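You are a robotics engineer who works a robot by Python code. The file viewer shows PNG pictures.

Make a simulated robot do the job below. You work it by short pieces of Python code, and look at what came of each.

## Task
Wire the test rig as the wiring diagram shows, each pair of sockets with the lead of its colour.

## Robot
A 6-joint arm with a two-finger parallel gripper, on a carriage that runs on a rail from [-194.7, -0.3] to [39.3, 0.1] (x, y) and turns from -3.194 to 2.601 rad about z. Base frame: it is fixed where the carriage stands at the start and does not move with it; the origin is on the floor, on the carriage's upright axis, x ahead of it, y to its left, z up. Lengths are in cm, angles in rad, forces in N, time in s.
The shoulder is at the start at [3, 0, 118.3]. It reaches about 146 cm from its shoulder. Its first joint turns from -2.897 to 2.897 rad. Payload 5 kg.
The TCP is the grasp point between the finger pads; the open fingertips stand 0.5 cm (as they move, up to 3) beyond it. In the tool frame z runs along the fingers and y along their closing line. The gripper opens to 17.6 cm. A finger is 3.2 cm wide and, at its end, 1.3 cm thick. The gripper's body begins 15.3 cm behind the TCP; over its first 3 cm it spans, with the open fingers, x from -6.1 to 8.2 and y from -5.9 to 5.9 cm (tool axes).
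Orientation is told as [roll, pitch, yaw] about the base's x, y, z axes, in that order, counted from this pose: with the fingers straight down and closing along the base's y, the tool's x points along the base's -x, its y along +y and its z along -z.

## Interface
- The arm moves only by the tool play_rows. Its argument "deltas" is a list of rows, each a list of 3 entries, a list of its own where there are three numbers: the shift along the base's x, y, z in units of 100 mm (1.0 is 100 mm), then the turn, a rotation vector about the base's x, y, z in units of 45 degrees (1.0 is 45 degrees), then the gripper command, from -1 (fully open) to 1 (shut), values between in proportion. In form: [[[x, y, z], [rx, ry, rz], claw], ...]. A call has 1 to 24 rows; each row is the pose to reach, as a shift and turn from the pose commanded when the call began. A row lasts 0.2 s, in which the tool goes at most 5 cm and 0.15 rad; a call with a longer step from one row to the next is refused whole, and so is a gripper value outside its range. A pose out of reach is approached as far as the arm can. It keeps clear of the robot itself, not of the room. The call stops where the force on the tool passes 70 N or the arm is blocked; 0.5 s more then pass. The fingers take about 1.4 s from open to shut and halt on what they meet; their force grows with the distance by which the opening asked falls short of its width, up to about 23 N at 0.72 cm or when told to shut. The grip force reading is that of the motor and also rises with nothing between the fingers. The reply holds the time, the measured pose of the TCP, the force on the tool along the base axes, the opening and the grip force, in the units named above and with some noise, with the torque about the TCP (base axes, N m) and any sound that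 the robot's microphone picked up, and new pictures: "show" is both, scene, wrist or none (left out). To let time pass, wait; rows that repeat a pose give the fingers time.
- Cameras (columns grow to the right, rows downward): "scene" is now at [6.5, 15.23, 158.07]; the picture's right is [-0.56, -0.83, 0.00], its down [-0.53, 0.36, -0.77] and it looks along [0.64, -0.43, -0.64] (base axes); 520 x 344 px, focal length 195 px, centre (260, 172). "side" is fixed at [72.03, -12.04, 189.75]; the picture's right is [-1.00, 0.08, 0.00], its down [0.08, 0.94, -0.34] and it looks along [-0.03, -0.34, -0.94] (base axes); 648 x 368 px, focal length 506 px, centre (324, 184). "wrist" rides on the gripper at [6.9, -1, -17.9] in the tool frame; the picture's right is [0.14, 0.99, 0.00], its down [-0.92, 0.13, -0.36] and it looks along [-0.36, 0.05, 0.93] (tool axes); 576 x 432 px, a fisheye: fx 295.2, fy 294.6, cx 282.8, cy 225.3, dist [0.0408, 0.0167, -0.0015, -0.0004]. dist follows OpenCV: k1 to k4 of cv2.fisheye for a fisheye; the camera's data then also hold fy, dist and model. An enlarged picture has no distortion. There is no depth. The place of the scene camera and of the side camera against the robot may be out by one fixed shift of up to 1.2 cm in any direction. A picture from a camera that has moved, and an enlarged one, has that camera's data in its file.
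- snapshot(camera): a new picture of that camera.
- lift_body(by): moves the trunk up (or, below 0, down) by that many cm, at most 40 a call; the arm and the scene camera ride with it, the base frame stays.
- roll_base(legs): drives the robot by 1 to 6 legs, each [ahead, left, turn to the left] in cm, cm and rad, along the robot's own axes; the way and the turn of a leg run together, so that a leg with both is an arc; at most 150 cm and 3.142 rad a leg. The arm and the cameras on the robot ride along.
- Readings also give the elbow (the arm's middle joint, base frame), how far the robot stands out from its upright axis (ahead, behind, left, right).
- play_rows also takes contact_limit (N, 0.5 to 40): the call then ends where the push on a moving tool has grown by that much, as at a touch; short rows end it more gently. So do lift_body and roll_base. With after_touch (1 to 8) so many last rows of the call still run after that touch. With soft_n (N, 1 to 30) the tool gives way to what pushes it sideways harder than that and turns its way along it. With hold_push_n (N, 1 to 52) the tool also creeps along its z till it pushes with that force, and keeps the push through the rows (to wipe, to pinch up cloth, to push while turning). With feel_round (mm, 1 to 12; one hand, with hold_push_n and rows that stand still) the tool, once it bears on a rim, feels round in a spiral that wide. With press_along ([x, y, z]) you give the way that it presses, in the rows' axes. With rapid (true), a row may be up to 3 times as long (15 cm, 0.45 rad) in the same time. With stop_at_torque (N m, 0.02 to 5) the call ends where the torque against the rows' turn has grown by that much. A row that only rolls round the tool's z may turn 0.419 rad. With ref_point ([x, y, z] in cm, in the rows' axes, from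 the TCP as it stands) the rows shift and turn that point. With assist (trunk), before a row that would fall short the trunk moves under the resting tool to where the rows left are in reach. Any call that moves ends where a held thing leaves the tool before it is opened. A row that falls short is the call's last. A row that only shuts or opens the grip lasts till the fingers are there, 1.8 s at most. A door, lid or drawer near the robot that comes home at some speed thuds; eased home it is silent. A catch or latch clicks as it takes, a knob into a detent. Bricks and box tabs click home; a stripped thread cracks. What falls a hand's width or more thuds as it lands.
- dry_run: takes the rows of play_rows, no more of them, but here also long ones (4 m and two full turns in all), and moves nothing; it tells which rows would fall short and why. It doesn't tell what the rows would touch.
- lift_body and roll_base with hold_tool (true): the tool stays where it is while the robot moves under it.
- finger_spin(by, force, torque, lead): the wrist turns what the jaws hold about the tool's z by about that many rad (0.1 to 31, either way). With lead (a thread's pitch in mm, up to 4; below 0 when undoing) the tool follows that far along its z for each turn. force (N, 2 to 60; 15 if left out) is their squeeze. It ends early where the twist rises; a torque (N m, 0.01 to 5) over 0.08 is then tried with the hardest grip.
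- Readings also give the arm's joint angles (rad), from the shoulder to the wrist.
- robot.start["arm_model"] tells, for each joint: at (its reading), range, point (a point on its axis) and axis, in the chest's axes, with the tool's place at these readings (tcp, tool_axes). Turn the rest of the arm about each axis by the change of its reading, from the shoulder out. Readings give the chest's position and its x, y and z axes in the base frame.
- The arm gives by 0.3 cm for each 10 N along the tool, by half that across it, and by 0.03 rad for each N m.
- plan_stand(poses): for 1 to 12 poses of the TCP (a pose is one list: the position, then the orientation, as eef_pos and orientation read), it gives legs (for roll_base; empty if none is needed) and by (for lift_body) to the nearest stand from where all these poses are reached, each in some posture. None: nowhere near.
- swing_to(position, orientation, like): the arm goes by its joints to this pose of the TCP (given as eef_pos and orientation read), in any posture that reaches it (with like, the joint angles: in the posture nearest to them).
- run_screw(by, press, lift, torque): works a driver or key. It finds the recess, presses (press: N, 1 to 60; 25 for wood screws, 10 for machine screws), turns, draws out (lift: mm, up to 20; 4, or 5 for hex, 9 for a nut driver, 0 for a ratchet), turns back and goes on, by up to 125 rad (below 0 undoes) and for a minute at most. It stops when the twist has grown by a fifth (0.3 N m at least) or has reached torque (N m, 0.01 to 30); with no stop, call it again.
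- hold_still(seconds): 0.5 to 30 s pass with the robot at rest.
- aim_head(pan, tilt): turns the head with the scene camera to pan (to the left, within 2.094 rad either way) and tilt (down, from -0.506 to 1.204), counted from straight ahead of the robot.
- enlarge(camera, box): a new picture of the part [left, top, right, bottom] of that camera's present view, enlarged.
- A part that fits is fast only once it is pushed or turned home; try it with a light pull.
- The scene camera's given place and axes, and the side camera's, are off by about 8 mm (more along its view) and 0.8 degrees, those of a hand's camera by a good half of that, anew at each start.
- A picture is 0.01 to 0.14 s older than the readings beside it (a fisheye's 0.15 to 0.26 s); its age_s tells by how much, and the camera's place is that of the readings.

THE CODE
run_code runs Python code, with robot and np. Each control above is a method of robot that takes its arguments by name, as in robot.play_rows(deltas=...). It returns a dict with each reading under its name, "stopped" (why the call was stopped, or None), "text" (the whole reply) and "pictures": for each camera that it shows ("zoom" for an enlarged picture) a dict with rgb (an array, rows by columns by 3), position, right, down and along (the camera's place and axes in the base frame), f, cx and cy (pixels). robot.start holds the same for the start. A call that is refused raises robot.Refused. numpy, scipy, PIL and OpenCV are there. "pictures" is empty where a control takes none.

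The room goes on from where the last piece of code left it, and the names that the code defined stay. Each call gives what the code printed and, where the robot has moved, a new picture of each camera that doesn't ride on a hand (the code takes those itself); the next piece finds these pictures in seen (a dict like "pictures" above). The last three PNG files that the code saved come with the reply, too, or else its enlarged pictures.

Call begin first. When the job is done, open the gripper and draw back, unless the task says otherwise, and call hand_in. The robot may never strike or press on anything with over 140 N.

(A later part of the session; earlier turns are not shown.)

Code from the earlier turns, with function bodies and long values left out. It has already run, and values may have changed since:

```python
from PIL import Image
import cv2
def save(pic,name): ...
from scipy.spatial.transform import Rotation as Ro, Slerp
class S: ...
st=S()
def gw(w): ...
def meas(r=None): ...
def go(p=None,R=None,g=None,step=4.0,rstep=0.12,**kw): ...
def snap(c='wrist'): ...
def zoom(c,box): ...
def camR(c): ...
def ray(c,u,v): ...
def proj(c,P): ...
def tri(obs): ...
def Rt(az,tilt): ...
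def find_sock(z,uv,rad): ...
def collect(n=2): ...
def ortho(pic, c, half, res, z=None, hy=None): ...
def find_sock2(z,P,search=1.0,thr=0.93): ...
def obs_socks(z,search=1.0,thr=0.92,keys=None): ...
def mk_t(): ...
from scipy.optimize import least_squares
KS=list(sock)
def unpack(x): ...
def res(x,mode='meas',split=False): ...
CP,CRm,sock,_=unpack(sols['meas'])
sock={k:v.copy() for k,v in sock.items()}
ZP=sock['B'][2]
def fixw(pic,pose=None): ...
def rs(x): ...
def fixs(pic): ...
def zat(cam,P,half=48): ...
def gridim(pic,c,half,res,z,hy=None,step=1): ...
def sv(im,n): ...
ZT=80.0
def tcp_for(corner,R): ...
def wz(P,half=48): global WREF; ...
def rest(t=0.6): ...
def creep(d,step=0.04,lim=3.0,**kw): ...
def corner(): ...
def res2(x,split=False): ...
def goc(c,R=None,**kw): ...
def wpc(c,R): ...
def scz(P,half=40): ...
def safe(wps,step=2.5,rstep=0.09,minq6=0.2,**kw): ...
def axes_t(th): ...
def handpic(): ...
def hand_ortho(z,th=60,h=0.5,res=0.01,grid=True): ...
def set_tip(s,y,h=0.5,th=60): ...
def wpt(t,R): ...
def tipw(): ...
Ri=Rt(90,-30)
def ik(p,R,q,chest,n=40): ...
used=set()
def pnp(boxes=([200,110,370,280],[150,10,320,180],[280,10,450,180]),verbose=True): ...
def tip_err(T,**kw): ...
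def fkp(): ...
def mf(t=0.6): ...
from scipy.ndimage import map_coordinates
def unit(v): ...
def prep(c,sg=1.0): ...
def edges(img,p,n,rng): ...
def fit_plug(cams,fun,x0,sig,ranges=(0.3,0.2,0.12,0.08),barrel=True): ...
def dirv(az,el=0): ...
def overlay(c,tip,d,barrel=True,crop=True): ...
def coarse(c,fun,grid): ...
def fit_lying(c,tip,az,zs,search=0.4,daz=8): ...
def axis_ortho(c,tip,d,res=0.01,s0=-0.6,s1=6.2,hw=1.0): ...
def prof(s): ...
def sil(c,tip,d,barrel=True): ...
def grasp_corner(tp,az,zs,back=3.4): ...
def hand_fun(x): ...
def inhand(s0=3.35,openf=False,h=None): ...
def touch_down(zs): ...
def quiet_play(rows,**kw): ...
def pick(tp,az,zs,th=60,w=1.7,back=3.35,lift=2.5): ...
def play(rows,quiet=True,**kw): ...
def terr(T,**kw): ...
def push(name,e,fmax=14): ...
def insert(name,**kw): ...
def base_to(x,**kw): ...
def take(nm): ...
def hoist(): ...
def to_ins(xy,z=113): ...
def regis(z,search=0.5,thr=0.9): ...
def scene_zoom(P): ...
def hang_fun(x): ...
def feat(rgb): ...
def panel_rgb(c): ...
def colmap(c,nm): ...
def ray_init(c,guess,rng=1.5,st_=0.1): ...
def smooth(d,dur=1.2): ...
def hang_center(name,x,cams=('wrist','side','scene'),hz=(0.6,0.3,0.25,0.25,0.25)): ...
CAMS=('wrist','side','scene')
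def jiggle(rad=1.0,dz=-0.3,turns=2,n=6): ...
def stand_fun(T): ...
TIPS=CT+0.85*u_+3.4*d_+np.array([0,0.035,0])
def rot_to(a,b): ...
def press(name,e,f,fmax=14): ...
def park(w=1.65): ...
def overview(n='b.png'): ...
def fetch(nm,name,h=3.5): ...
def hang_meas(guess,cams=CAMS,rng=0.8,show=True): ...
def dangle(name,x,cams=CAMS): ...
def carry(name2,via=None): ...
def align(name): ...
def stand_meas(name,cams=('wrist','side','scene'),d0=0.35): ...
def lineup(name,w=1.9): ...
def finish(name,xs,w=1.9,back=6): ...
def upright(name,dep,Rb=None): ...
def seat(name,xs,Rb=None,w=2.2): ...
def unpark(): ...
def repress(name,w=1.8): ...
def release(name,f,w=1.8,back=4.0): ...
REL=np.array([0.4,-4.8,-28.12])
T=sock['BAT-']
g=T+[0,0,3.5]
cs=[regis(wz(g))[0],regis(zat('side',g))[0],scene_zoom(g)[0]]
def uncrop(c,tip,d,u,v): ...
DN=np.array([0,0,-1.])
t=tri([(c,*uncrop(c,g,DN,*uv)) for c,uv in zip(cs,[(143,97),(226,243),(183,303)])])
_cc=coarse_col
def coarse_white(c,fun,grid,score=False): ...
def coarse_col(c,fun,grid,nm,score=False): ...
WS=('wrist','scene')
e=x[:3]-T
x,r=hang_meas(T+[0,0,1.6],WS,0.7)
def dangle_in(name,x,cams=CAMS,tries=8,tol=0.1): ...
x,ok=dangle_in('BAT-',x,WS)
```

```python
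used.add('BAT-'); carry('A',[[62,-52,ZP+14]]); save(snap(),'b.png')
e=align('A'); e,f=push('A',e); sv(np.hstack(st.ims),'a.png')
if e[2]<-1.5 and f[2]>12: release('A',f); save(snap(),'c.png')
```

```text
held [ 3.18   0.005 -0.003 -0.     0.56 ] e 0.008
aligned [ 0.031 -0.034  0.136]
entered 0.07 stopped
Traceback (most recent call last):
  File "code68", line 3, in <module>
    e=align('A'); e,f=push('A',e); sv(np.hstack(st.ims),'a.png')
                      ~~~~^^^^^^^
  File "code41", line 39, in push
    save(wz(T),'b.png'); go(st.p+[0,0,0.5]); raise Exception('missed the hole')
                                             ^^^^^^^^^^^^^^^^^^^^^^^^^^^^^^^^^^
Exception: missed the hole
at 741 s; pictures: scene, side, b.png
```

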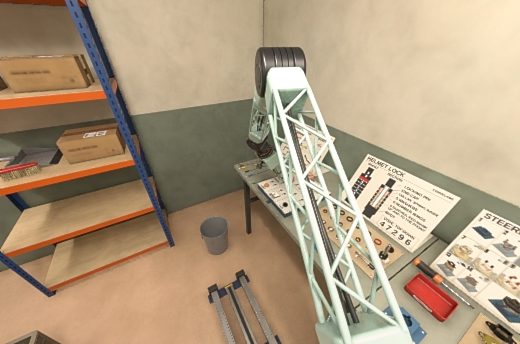

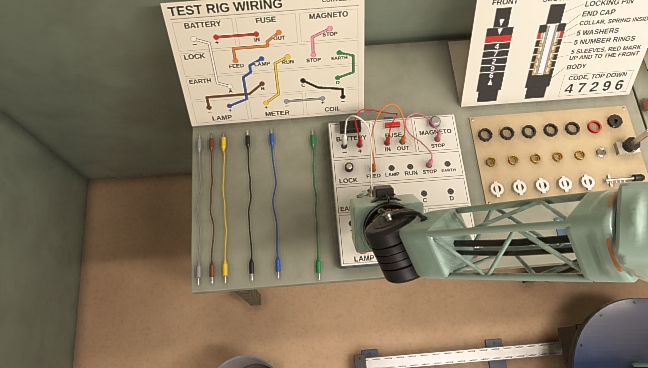

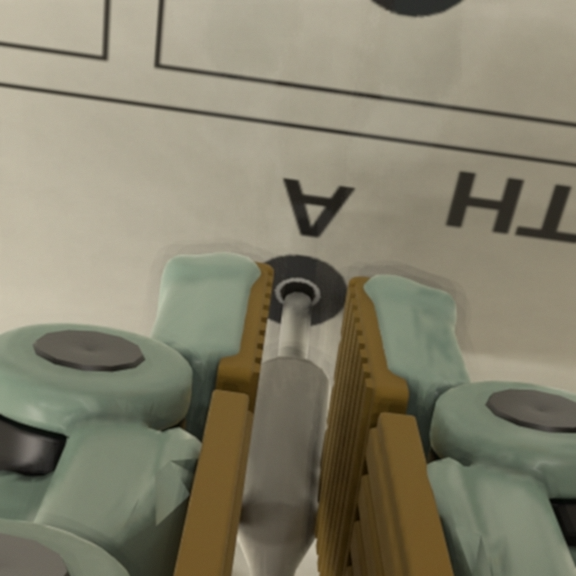

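```python
def align(name,bias=(0,0,0)):
    T=sock[name]+np.array(bias)
    x,e,h=inhand(st.hx[0]); print('held',x,'e %.3f'%e); st.ims=[overlay(h,*hand_fun(x),False)]
    if e>0.03 or abs(x[0]-st.hx[0])>0.15:
        sv(np.hstack(st.ims),'a.png'); raise Exception('plug moved in the hand?')
    st.tip=hand_fun(x)[0]; st.tip[1]=0.005
    for hz in(0.6,0.3,0.25,0.25):
        e=terr(T)
        if e[2]<0.45 and np.hypot(*e[:2])<0.05: break
        go(st.p-e+[0,0,hz],step=0.4); rest(0.5)
    else: e=terr(T)
    print('aligned',e); return e
e=align('A',(0,0.07,0)); e,f=push('A',e); sv(np.hstack(st.ims),'a.png')
if e[2]<-1.5 and f[2]>12: release('A',f); save(snap(),'c.png')
```

```text
held [ 3.191 -0.003 -0.002 -0.008  0.56 ] e 0.018
aligned [0.027 0.037 0.261]
entered 0.53 stopped
SOUND heard: snap
0.50:2 0.67:2 0.82:4 0.95:5 1.01:8 1.40:6 1.48:9 1.54:13 1.61:15 [-2.3  -0.62 14.97]
pressed [ 0.012  0.103 -1.516]
at 764 s; pictures: scene, side, a.png, c.png
```

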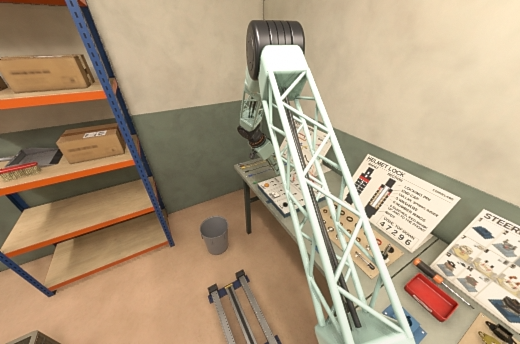

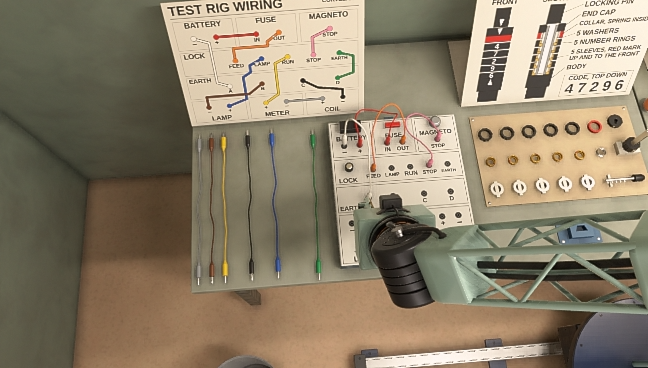

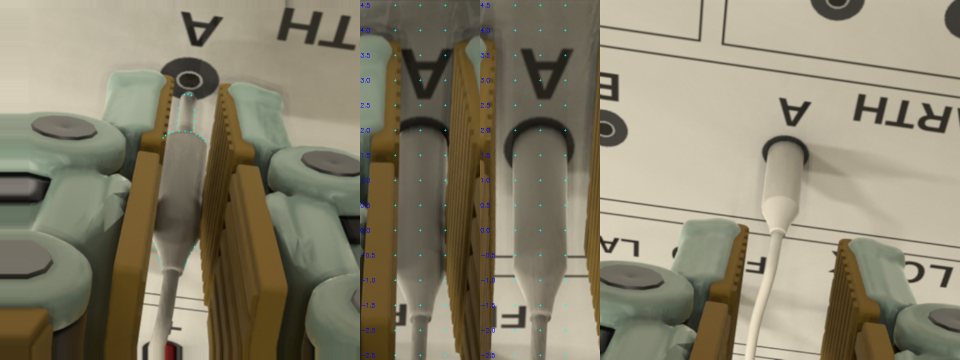

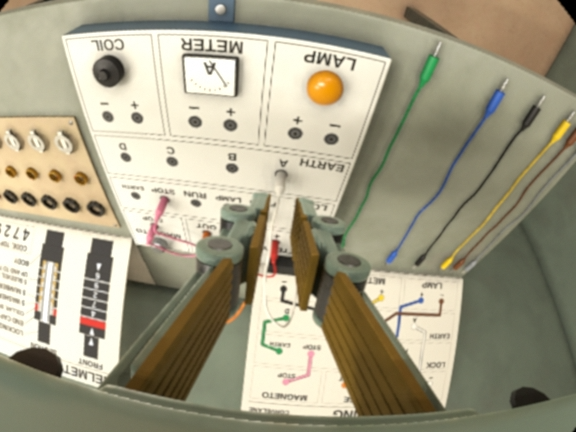

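```python
safe([(st.p+[0,2,7],Ri,st.g),(np.array([66,-42,106.]),Ri,st.g)],1.5); rest()
save(wz([62,-55,88],80),'a.png'); save(scz([62,-55,88],29),'b.png'); save(zat('side',[62,-55,88],60),'c.png')
```

```text
at 767 s; pictures: scene, side, a.png, b.png, c.png
```

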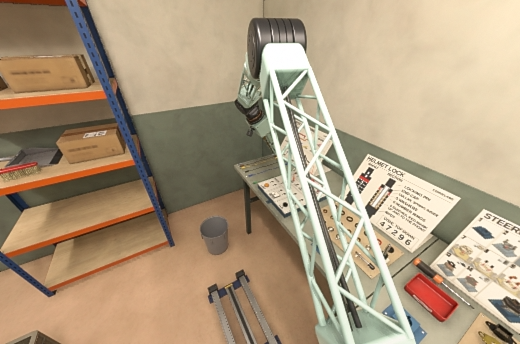

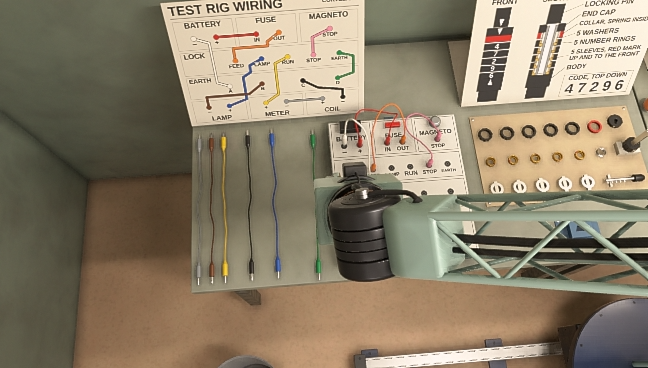

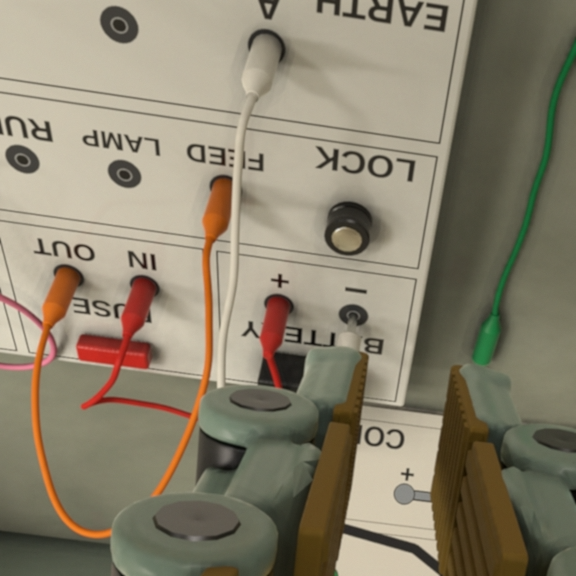

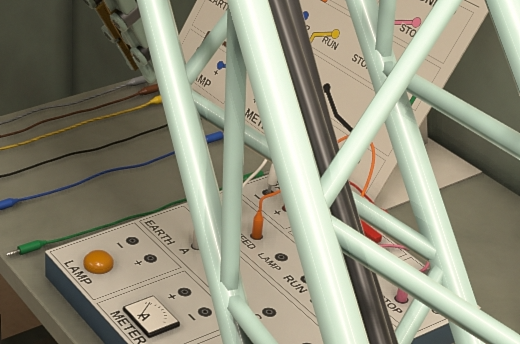

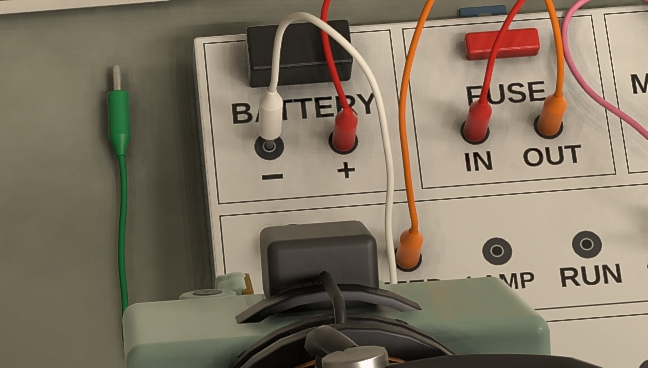

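```python
def lineup(name,w=1.9,cams=('wrist',),back=8):
    T=sock[name]; st.th=60; st.tip=TIPS.copy(); pg=wpt(T+[0,0,-0.39],Ri)[0]; q=pg-Ri[:,2]*back
    zz=max(q[2],st.p[2])
    safe([(np.r_[st.p[:2],zz],Ri,gw(w)),(np.r_[q[0],st.p[1],zz],Ri,gw(w)),(q,Ri,gw(w))],1.0); rest()
    return stand_meas(name,cams,0.25)
xs_,e=lineup('BAT-'); save(snap(),'b.png')
```

```text
standing [0.189 0.008 0.16 ] 0.008 [1.39]
at 772 s; pictures: scene, side, a.png, b.png
```

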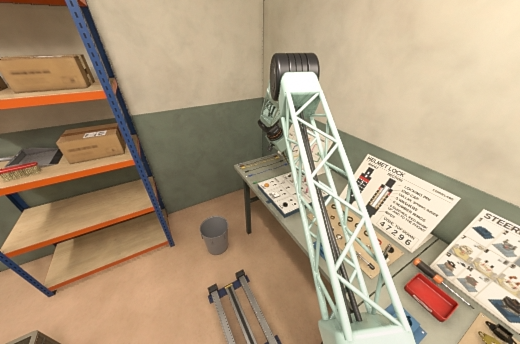

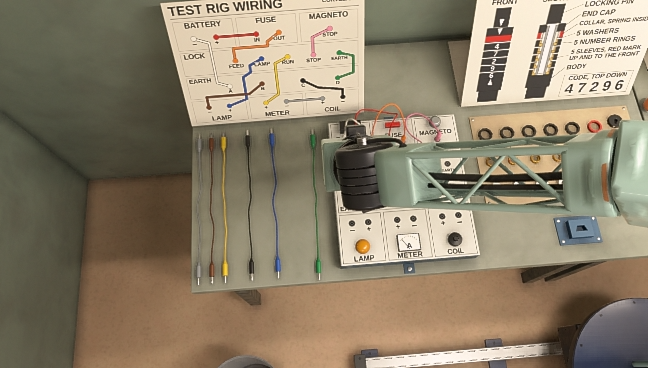

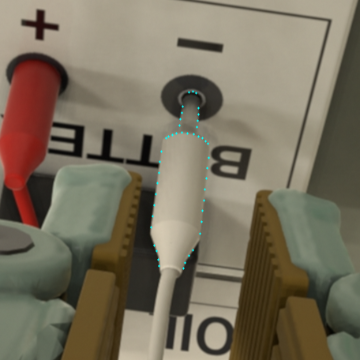

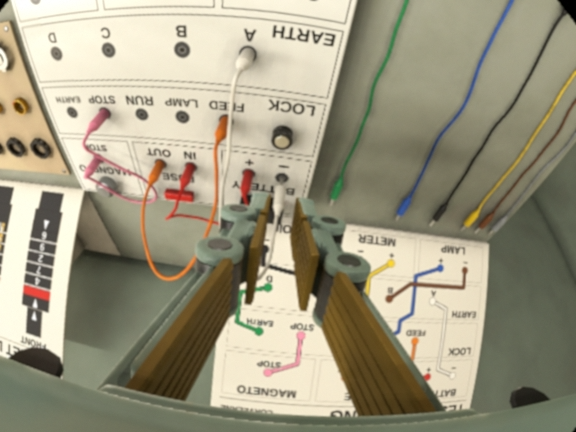

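```python
finish('BAT-',xs_); a1=np.hstack(st.ims)
safe([(st.p+[0,8,4],Ri,st.g)],1.5); repress('A'); sv(a1,'b.png'); park(); overview('c.png')
```

```text
gripped 1.07 [ 0.06 -0.19  0.18]
upright [-0.31  0.39  0.12] [-0.028 -0.036 -0.309]
SOUND heard: snap
0.44:1 0.56:3 0.83:2 1.04:3 1.18:6 1.26:7 1.49:7 1.59:8 1.75:11 1.78:14 1.81:17 [-0.7   0.58 17.02]
pressed [ 0.046 -0.077 -1.597]
gripped 1.0 [-0.7   0.05 -0.16]
upright [-0.76 -0.45 -0.24] [ 0.038 -0.061 -1.557]
1.58:5 1.58:7 1.70:11 1.59:15 [-0.29 -0.61 15.02]
pressed [ 0.015 -0.09  -1.581]
at 830 s; pictures: scene, side, a.png, b.png, c.png
```

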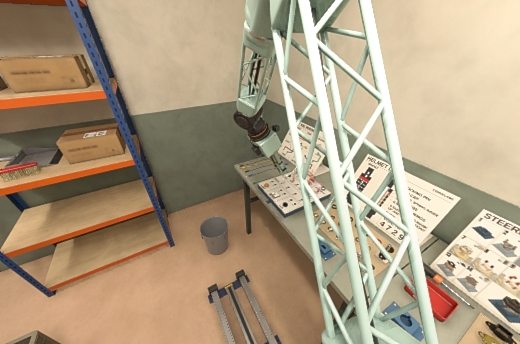

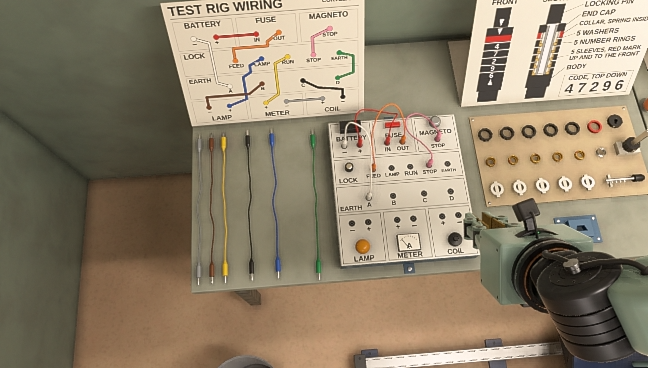

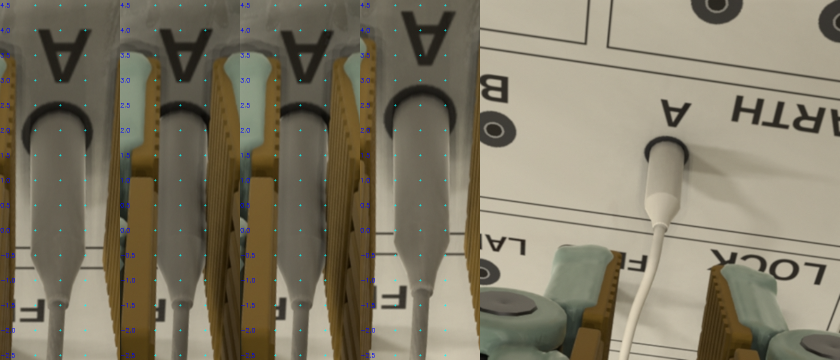

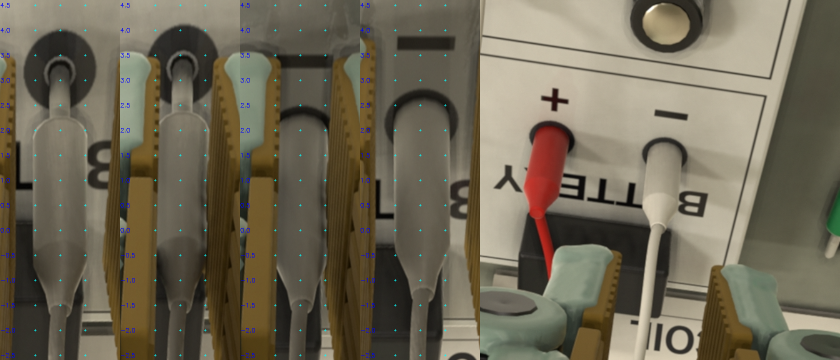

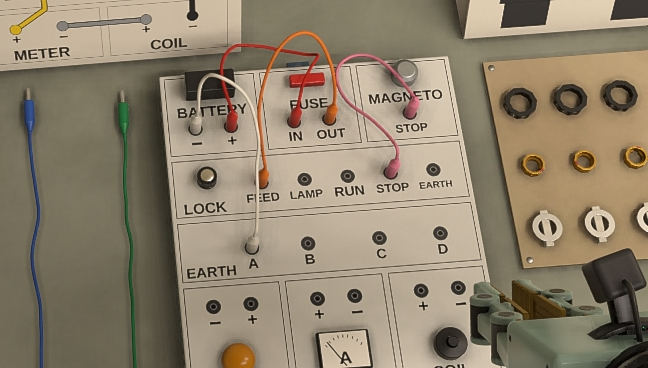

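```python
def fetch(nm,name,h=4.0):
    st.lead=nm; take(nm); hoist(); T=sock[name]
    t=T+[0,0,h]-REL+Ri@st.tip
    to_ins(t[:2],t[2]+7); rest(2); smooth([0,0,-7],2.0); rest(4)
    x,r=hang_meas(T+[0,0,h],CAMS,1.8); print('hang',x-np.r_[T,0,0],'%.3f'%r,st.hs); return x
def to_ins(xy,z=113):
    base_to(-27)
    x=min(tipw()[0],56)
    safe([wpt([x,-38,118],Rt(270,0)),wpt([x-2,-38,117],Rt(255,-15)),wpt([x-2,-38,117],Rt(225,-18)),wpt([x-2,-38,117],Rt(180,-15)),wpt([x-2,-38,117],Rt(135,-20)),wpt([x-2,-39,118],Ri),wpt([xy[0],xy[1],z],Ri)],1.8,0.08)
x=fetch('blue','LLAMP'); save(snap(),'b.png')
```

```text
base [-16.89, -0.23, -0.008] [-16.68, -0.01, 118.28] None
lying [ 81.069 -66.529  80.55 ] -89.72410272164605 e 0.012
touch True corner above surface 0.14
open fit [ 3.415 -0.03  -0.001 -0.003  0.56 ] e 0.014
held [ 3.432  0.022 -0.002 -0.     0.56 ] e 0.012 w 0.99 gf 22.7
base [-27.47, 0.03, -0.005] [-27.24, -0.06, 118.42] None
hang [-0.79   0.31   3.747  0.005  0.066] 0.005 [('wr', 0.87, 2), ('si', 0.81, 2), ('sc', 0.72, 12)]
at 877 s; pictures: scene, side, a.png, b.png
```

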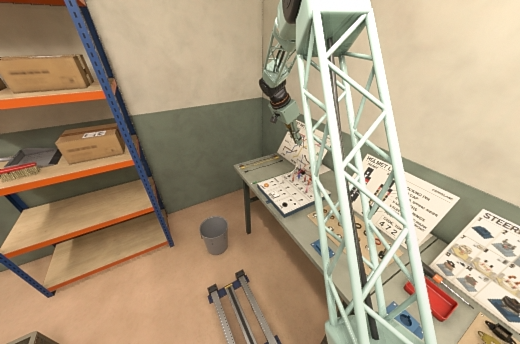

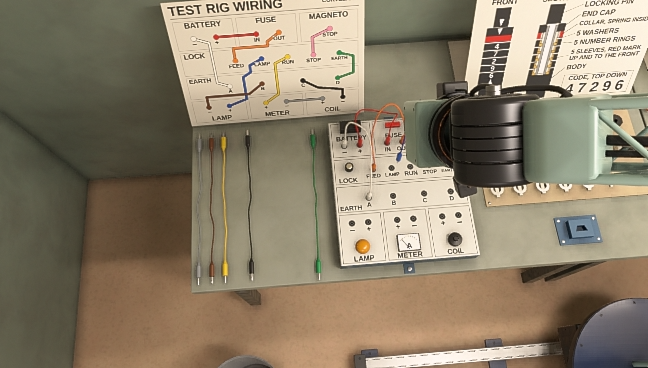

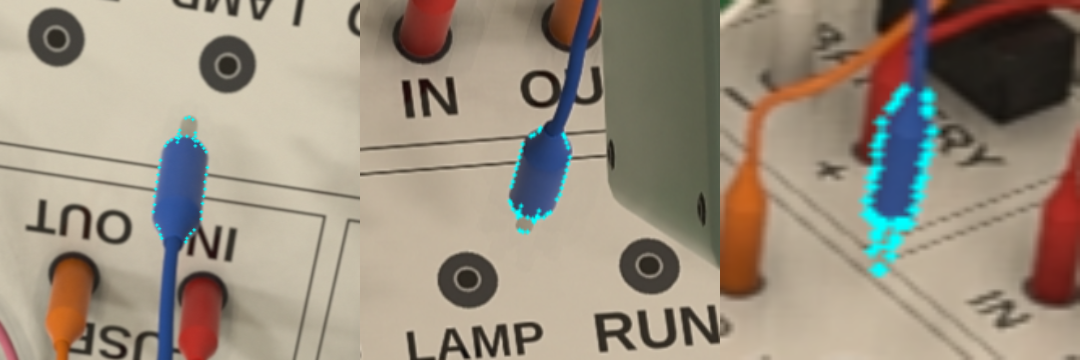

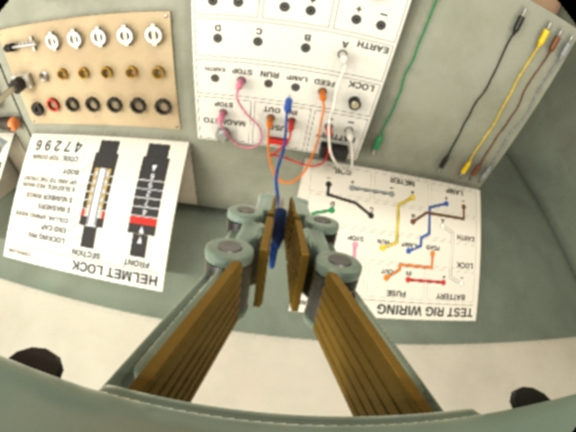

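```python
def dangle(name,x,cams=CAMS):
    T=sock[name]
    e=x[:3]-T; smooth(-e+[0,0,1.4],2.0); rest(3); smooth([0,0,1.5],1.0); smooth([0,0,-1.5],1.0); rest(2)
    x,r=hang_meas(T+[0,0,1.4],cams,0.8); print('hang',x-np.r_[T,0,0],'%.3f'%r,st.hs)
    x,ok=dangle_in(name,x,cams)
    e=x[:3]-T
    if not ok or e[2]>-0.1 or np.hypot(*e[:2])>0.15 or np.hypot(x[3],x[4])>0.2: raise Exception('not in')
    used.add(name); return x
x=dangle('LLAMP',x); carry('LAMP+',[[56,-45,ZP+14]]); save(snap(),'b.png')
```

```text
hang [-0.277 -0.391  1.454 -0.015  0.065] 0.008 [('wr', 0.86, 3), ('si', 0.75, 1), ('sc', 0.73, 12)]
hang [-0.129 -0.436  0.219 -0.001  0.047] 0.009
  up [ 0.034 -0.238  1.673 -0.009  0.058] 0.006
hang [ 0.058 -0.231  0.141 -0.013  0.058] 0.016
  up [ 0.136 -0.067  1.656  0.007  0.055] 0.005
hang [ 0.102 -0.047  0.277 -0.001  0.058] 0.012
  up [0.131 0.088 1.735 0.009 0.056] 0.006
hang [ 0.081  0.061  0.136 -0.     0.056] 0.013
  up [0.078 0.12  1.618 0.01  0.047] 0.004
hang [0.022 0.077 0.23  0.004 0.057] 0.017
down [-0.022  0.    -0.288  0.005  0.102] 0.018
at 919 s; pictures: scene, side, a.png, b.png
```

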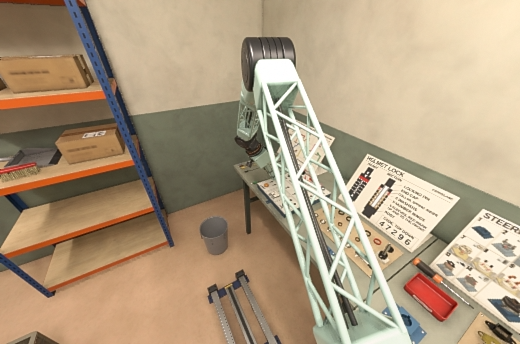

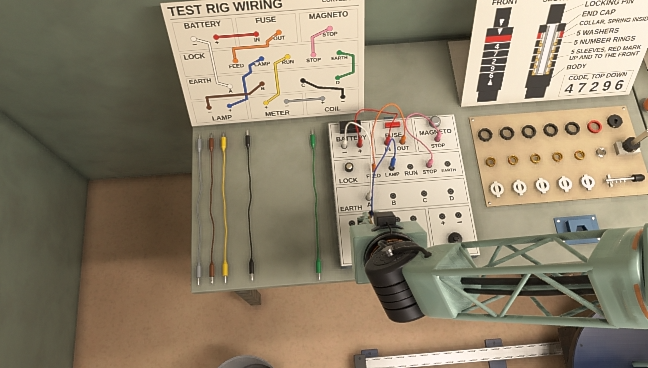

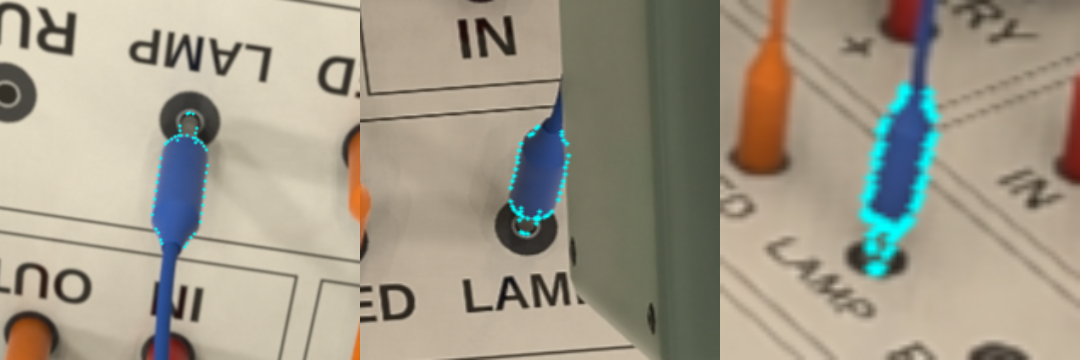

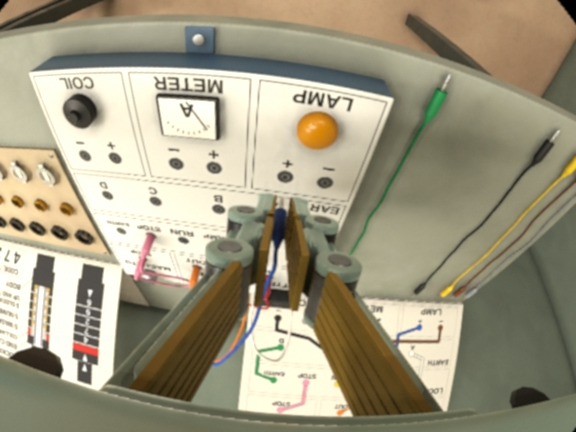

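```python
def pnp(boxes=([200,110,370,280],[90,100,260,270],[300,110,470,280],[200,10,370,180]),verbose=True):
    p0,R0_=meas(); ob=[]
    for b in boxes:
        z=fixw(zoom('wrist',b)); o=obs_socks(z,0.5,0.95,[k for k in KS if k not in used])
        for k in o: ob.append((k,camR(z)@ray(z,*o[k])))
    def rs(x):
        R=Ro.from_rotvec(x[3:]).as_matrix()@R0_; C=p0+x[:3]+R@CP; Rc=R@CRm; o=[]
        for k,u in ob:
            q=Rc.T@(sock[k]-C); o+=list(np.cross(q/np.linalg.norm(q),u)/0.0003)
        return np.r_[o,x[:3]/0.12,x[3:]/0.002]
    so=least_squares(rs,np.zeros(6),loss='soft_l1',f_scale=2); x=so.x; st.npnp=len(set(k for k,_ in ob))
    if verbose: print('pnp n',st.npnp,'rms %.2f'%(so.fun[:-6].std() if ob else 0),x[:3],x[3:]*1000)
    return p0+x[:3],Ro.from_rotvec(x[3:]).as_matrix()@R0_
def insert(name,bias=(0,0.02,0),**kw):
    e=align(name,bias); print('sockets seen',st.npnp); e,f=push(name,e)
    if e[2]>-1.48 or f[2]<12:
        sv(np.hstack(st.ims),'a.png'); raise Exception('not seated')
    release(name,f,**kw)
def lookat(name,n='b.png'):
    T=sock[name]
    safe([(np.r_[st.p[0],st.p[1]+1,106.],Ri,st.g),(np.array([T[0]+0.3,T[1]+17,106.]),Ri,st.g)],1.5); rest(0.5)
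    save(wz(T+[0,2,4],90),n)
insert('LAMP+'); lookat('LLAMP')
```

```text
held [ 3.476  0.011 -0.003  0.004  0.56 ] e 0.013
aligned [ 0.013 -0.025  0.272]
sockets seen 8
entered 0.48 stopped
SOUND heard: snap
0.68:2 0.73:2 0.94:4 1.06:6 1.01:8 1.36:6 1.50:10 1.49:13 1.62:15 [-2.46 -0.61 14.72]
pressed [ 0.037  0.061 -1.513]
at 945 s; pictures: scene, side, a.png, b.png
```

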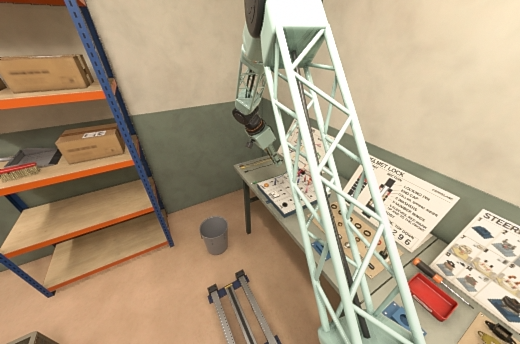

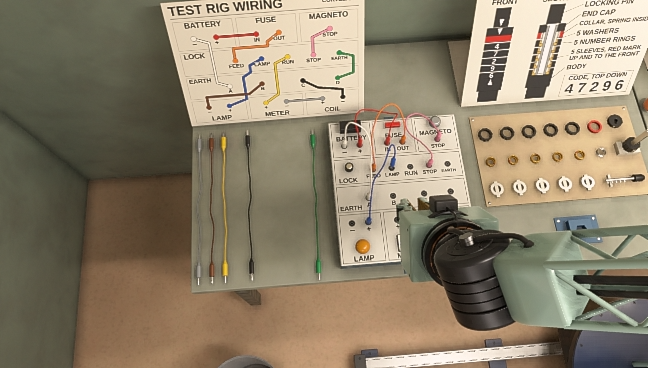

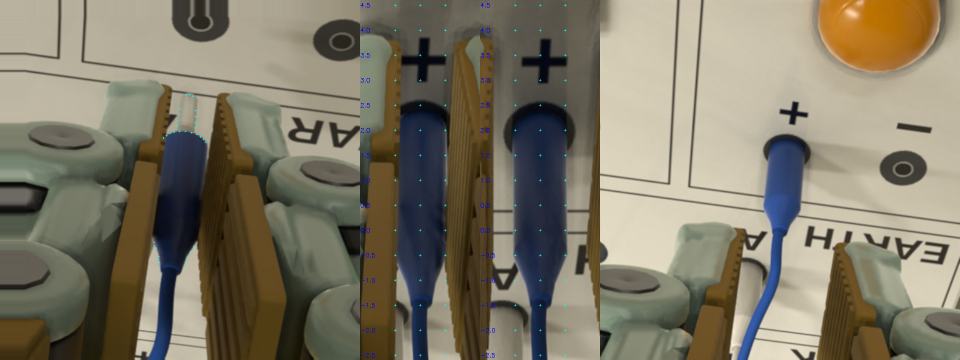

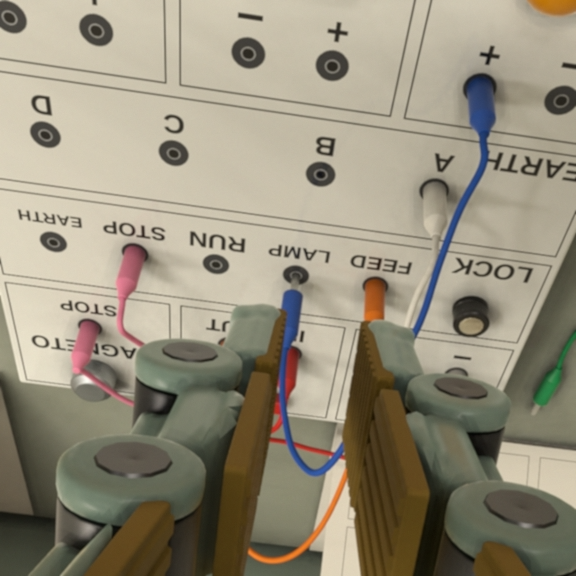

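```python
def seat_loose(name,**kw):
    xs,e=lineup(name,**kw); a=st.ims[0]
    if e>0.02 or np.hypot(xs[1],xs[2])>0.25 or not 0.05<xs[0]<0.5: raise Exception('check the loose plug')
    sv(a,'b.png'); finish(name,xs)
seat_loose('LLAMP'); park(); overview('c.png')
```

```text
standing [0.194 0.017 0.124] 0.008 [0.92]
gripped 1.06 [-0.05 -0.44 -0.14]
upright [ 0.29  0.01 -0.06] [-0.089 -0.041 -0.193]
SOUND heard: snap
0.33:1 0.59:3 0.78:2 1.02:2 1.00:4 1.14:6 1.34:8 1.61:7 1.76:7 1.85:11 1.85:13 1.88:17 [-0.29  0.42 16.78]
pressed [ 0.006  0.01  -1.699]
at 986 s; pictures: scene, side, b.png, a.png, c.png
```

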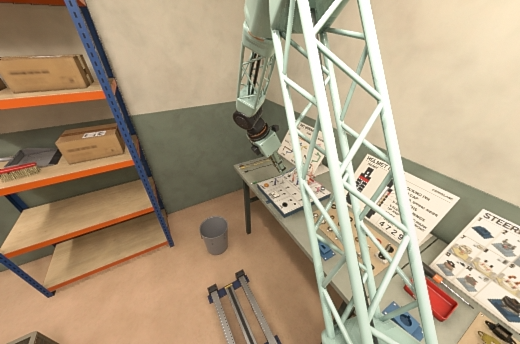

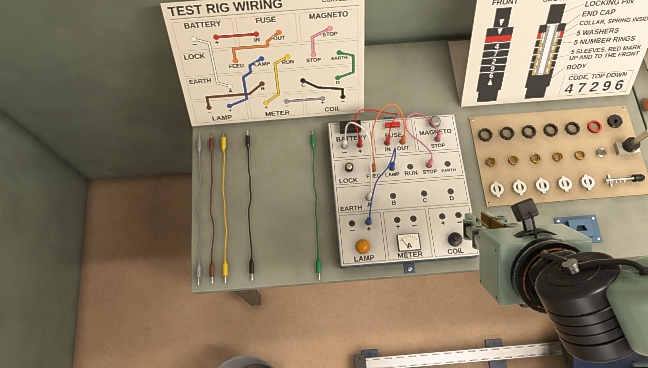

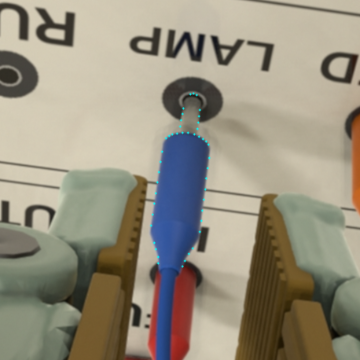

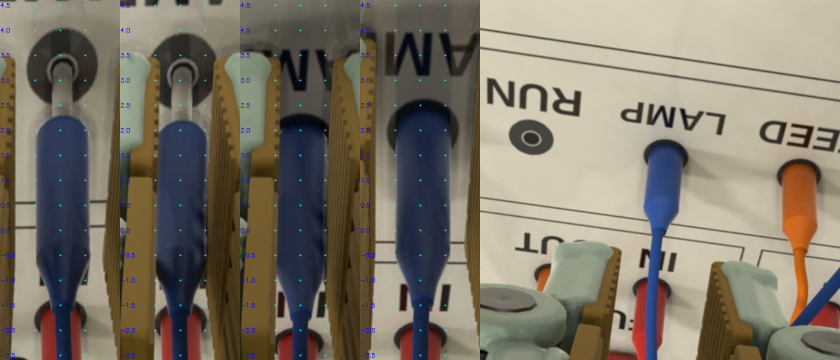

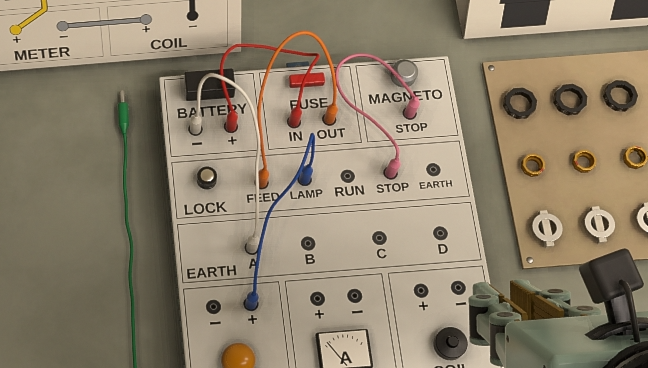

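```python
_fl=fit_lying
def fit_lying(c,tip,az,zs,search=0.4,daz=8):
    if zs!=ZT: return _fl(c,tip,az,zs,search,daz)
    fun=lambda x:(np.array([x[0],x[1],zs+0.55]),dirv(x[2])); gs=np.arange(-0.35,0.351,0.07)
    x=coarse(c,fun,[np.array([tip[0]+a,tip[1]+b,az]) for a in gs for b in gs]); x,e=fit_plug([c],fun,x,[1,1,0.004],(0.12,0.08))
    return fun(x)[0],x[2],e
def fetch(nm,name,h=4.0):
    st.lead=nm; take(nm); sv(np.array(Image.open('a.png')),'c.png'); hoist(); T=sock[name]
    t=T+[0,0,h]-REL+Ri@st.tip
    to_ins(t[:2],t[2]+7); rest(2); smooth([0,0,-7],2.0); rest(4)
    x,r=hang_meas(T+[0,0,h],CAMS,1.8); print('hang',x-np.r_[T,0,0],'%.3f'%r,st.hs); return x
REL=np.array([-0.1,-4.8,-28.2])
x=fetch('brown','B'); save(snap(),'b.png')
```

```text
base [-1.21, 0.07, -0.007] [-1.29, -0.11, 118.52] None
lying [ 95.608 -66.658  80.55 ] -89.99666021197555 e 0.012
touch True corner above surface 0.03
open fit [ 3.203  0.14  -0.001 -0.007  0.56 ] e 0.013
open fit [ 3.363 -0.116 -0.001 -0.008  0.56 ] e 0.014
held [ 3.337  0.017 -0.001  0.012  0.56 ] e 0.012 w 1.02 gf 22.5
base [-27.2, 0.25, 0.004] [-27.12, -0.02, 118.46] None
hang [0.448 0.111 3.919 0.005 0.07 ] 0.009 [('wr', 0.74, 4), ('si', 0.66, 1), ('sc', 0.73, 9)]
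at 1039 s; pictures: scene, side, c.png, a.png, b.png
```

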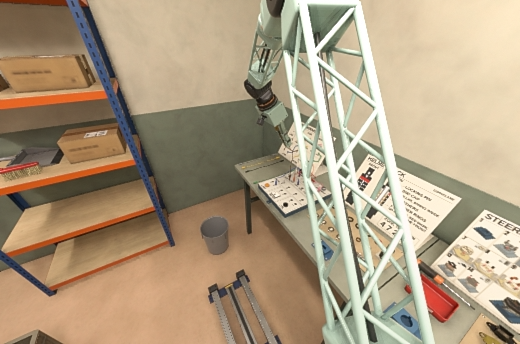

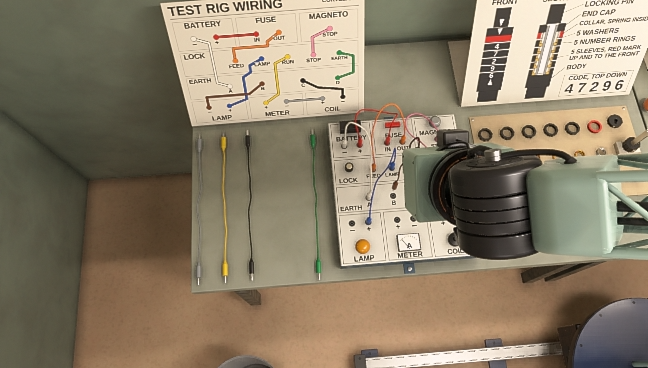

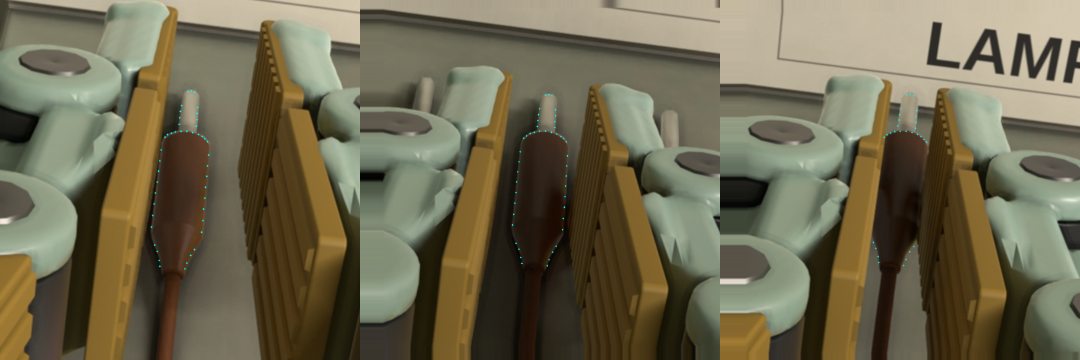

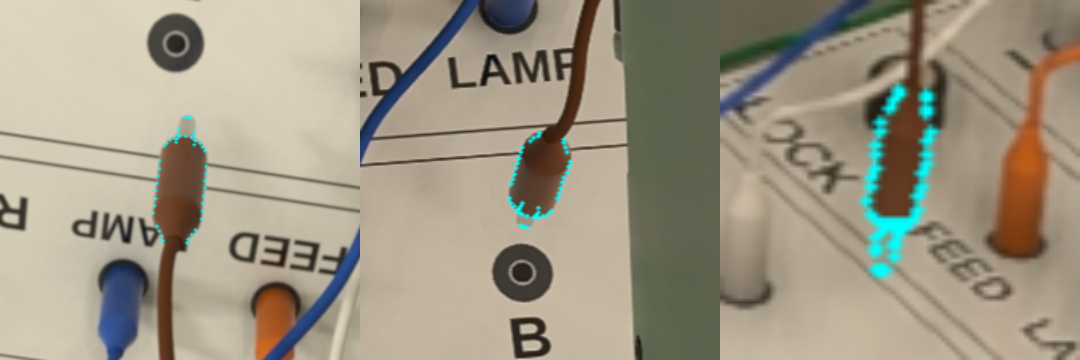

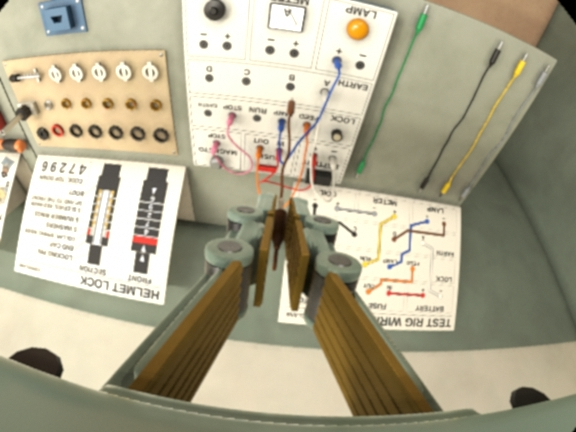

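```python
x=dangle('B',x); carry('LAMP-',[[60,-41.5,ZP+17],[64.2,-40.6,ZP+12]]); save(snap(),'b.png'); save(scz([58,-46,88],29),'c.png')
```

```text
hang [ 0.099 -0.326  1.503  0.008  0.057] 0.005 [('wr', 0.76, 5), ('si', 0.69, 2), ('sc', 0.74, 9)]
hang [ 0.026 -0.402  0.116  0.008  0.037] 0.004
  up [-0.042 -0.188  1.629  0.007  0.05 ] 0.005
hang [-0.074 -0.176  0.254  0.006  0.049] 0.009
  up [-0.1   -0.015  1.621 -0.001  0.046] 0.005
hang [-0.08  -0.017  0.331  0.002  0.046] 0.012
down [ 0.002  0.033 -0.242  0.032  0.106] 0.017
at 1071 s; pictures: scene, side, a.png, b.png, c.png
```

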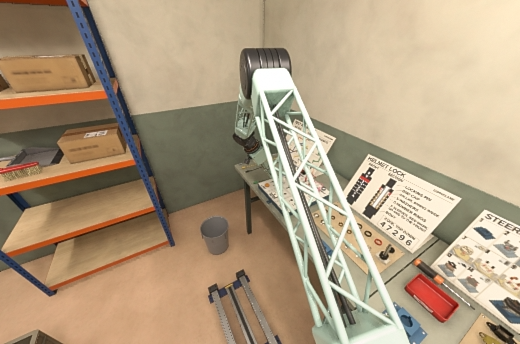

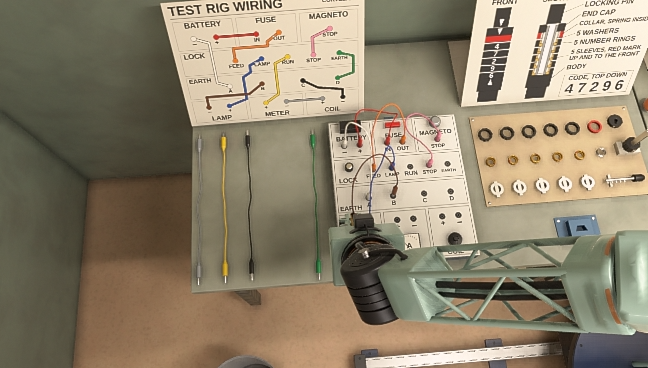

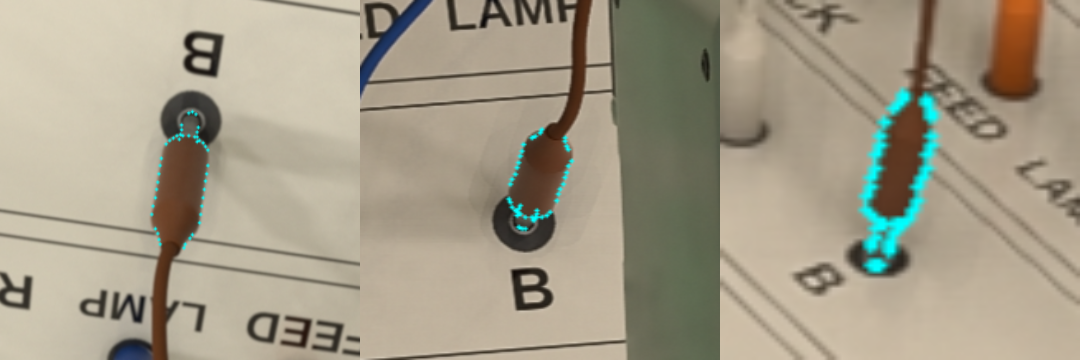

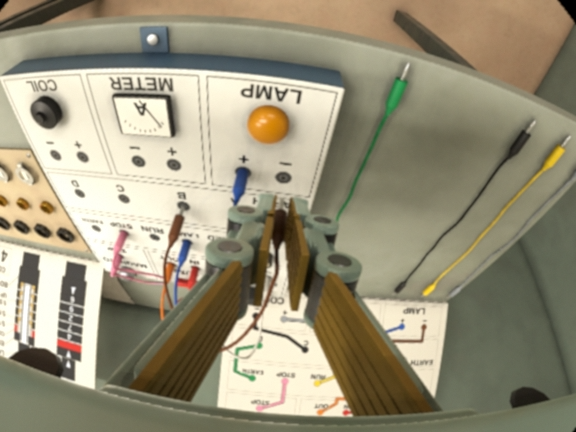

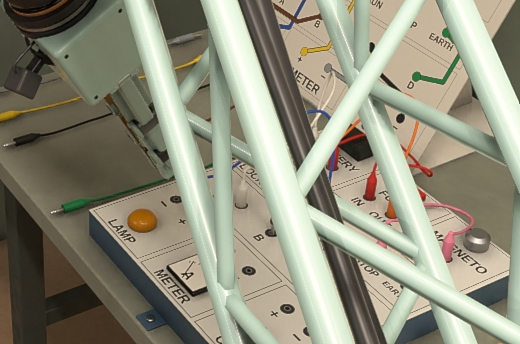

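```python
insert('LAMP-',w=1.7); lookat('B')
```

```text
held [ 3.384 -0.002 -0.003  0.009  0.56 ] e 0.013
aligned [-0.021 -0.003  0.305]
sockets seen 5
entered 0.38 stopped
Traceback (most recent call last):
  File "code79", line 2, in <module>
    insert('LAMP-',w=1.7); lookat('B')
    ~~~~~~^^^^^^^^^^^^^^^
  File "code75", line 16, in insert
    e=align(name,bias); print('sockets seen',st.npnp); e,f=push(name,e)
                                                           ~~~~^^^^^^^^
  File "code41", line 39, in push
    save(wz(T),'b.png'); go(st.p+[0,0,0.5]); raise Exception('missed the hole')
                                             ^^^^^^^^^^^^^^^^^^^^^^^^^^^^^^^^^^
Exception: missed the hole
at 1078 s; pictures: scene, side, b.png
```

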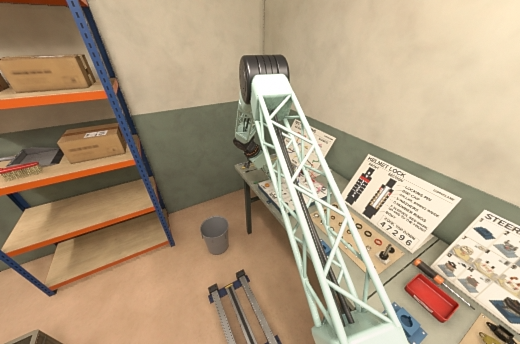

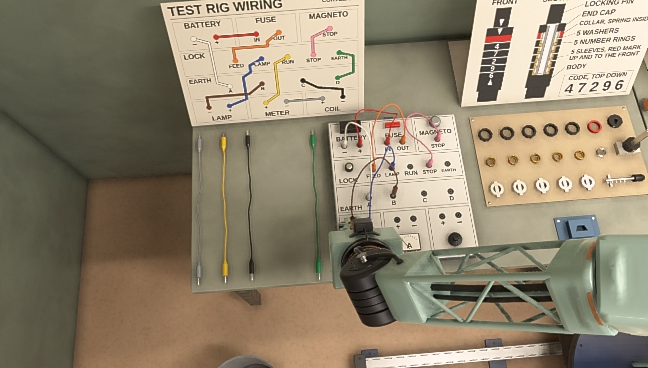

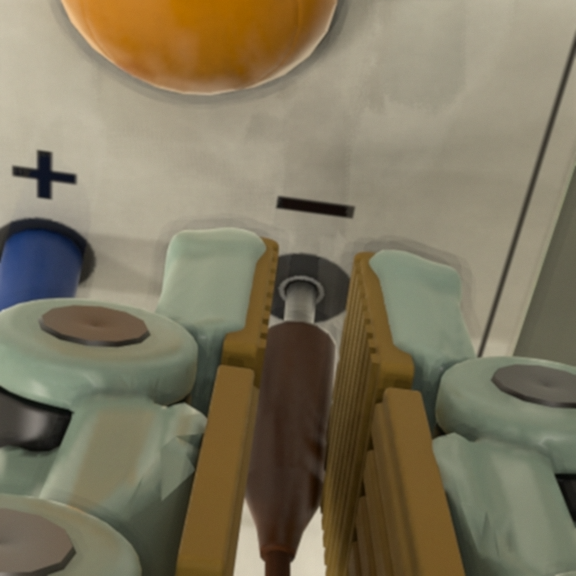

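```python
def push(name,e,fmax=14):
    T=sock[name]; z0=fkp()[2]-e[2]
    r=creep([0,0,-(e[2]+0.75)],0.06,3.5); dep=z0-fkp()[2]; print('entered %.2f'%dep,'stopped' if r['stopped'] else '')
    if r['stopped'] and dep<0.27:
        save(wz(T),'b.png'); go(st.p+[0,0,0.5]); raise Exception('missed the hole')
    f=mf(0.5); log=[]
    for i in range(16):
        lat=np.clip(f[:2]*0.02,-0.05,0.05)*(np.abs(f[:2])>0.8)
        go(st.p+[lat[0],lat[1],-0.2 if f[2]<9 else -0.13]); f=mf(0.5); log.append('%.2f:%.0f'%(z0-fkp()[2],f[2]))
        if f[2]>fmax or np.hypot(*f[:2])>8 or (f[2]>7 and z0-fkp()[2]<0.5): break
    print(' '.join(log),f); e=terr(T); print('pressed',e)
    st.ims.append(cv2.resize(hand_ortho(handpic(),st.th),(120,360))); return e,f
go(st.p+[0,0,0.5]); insert('LAMP-',w=1.7); lookat('B')
```

```text
held [ 3.371  0.003 -0.002 -0.007  0.56 ] e 0.010
aligned [-0.032  0.076  0.266]
sockets seen 5
entered 0.43 stopped
SOUND heard: snap
0.42:2 0.79:2 0.86:5 1.03:7 1.09:9 1.29:6 1.47:7 1.52:10 1.54:14 1.51:16 [-1.35 -1.23 15.78]
pressed [ 0.003  0.075 -1.549]
at 1108 s; pictures: scene, side, a.png, b.png
```

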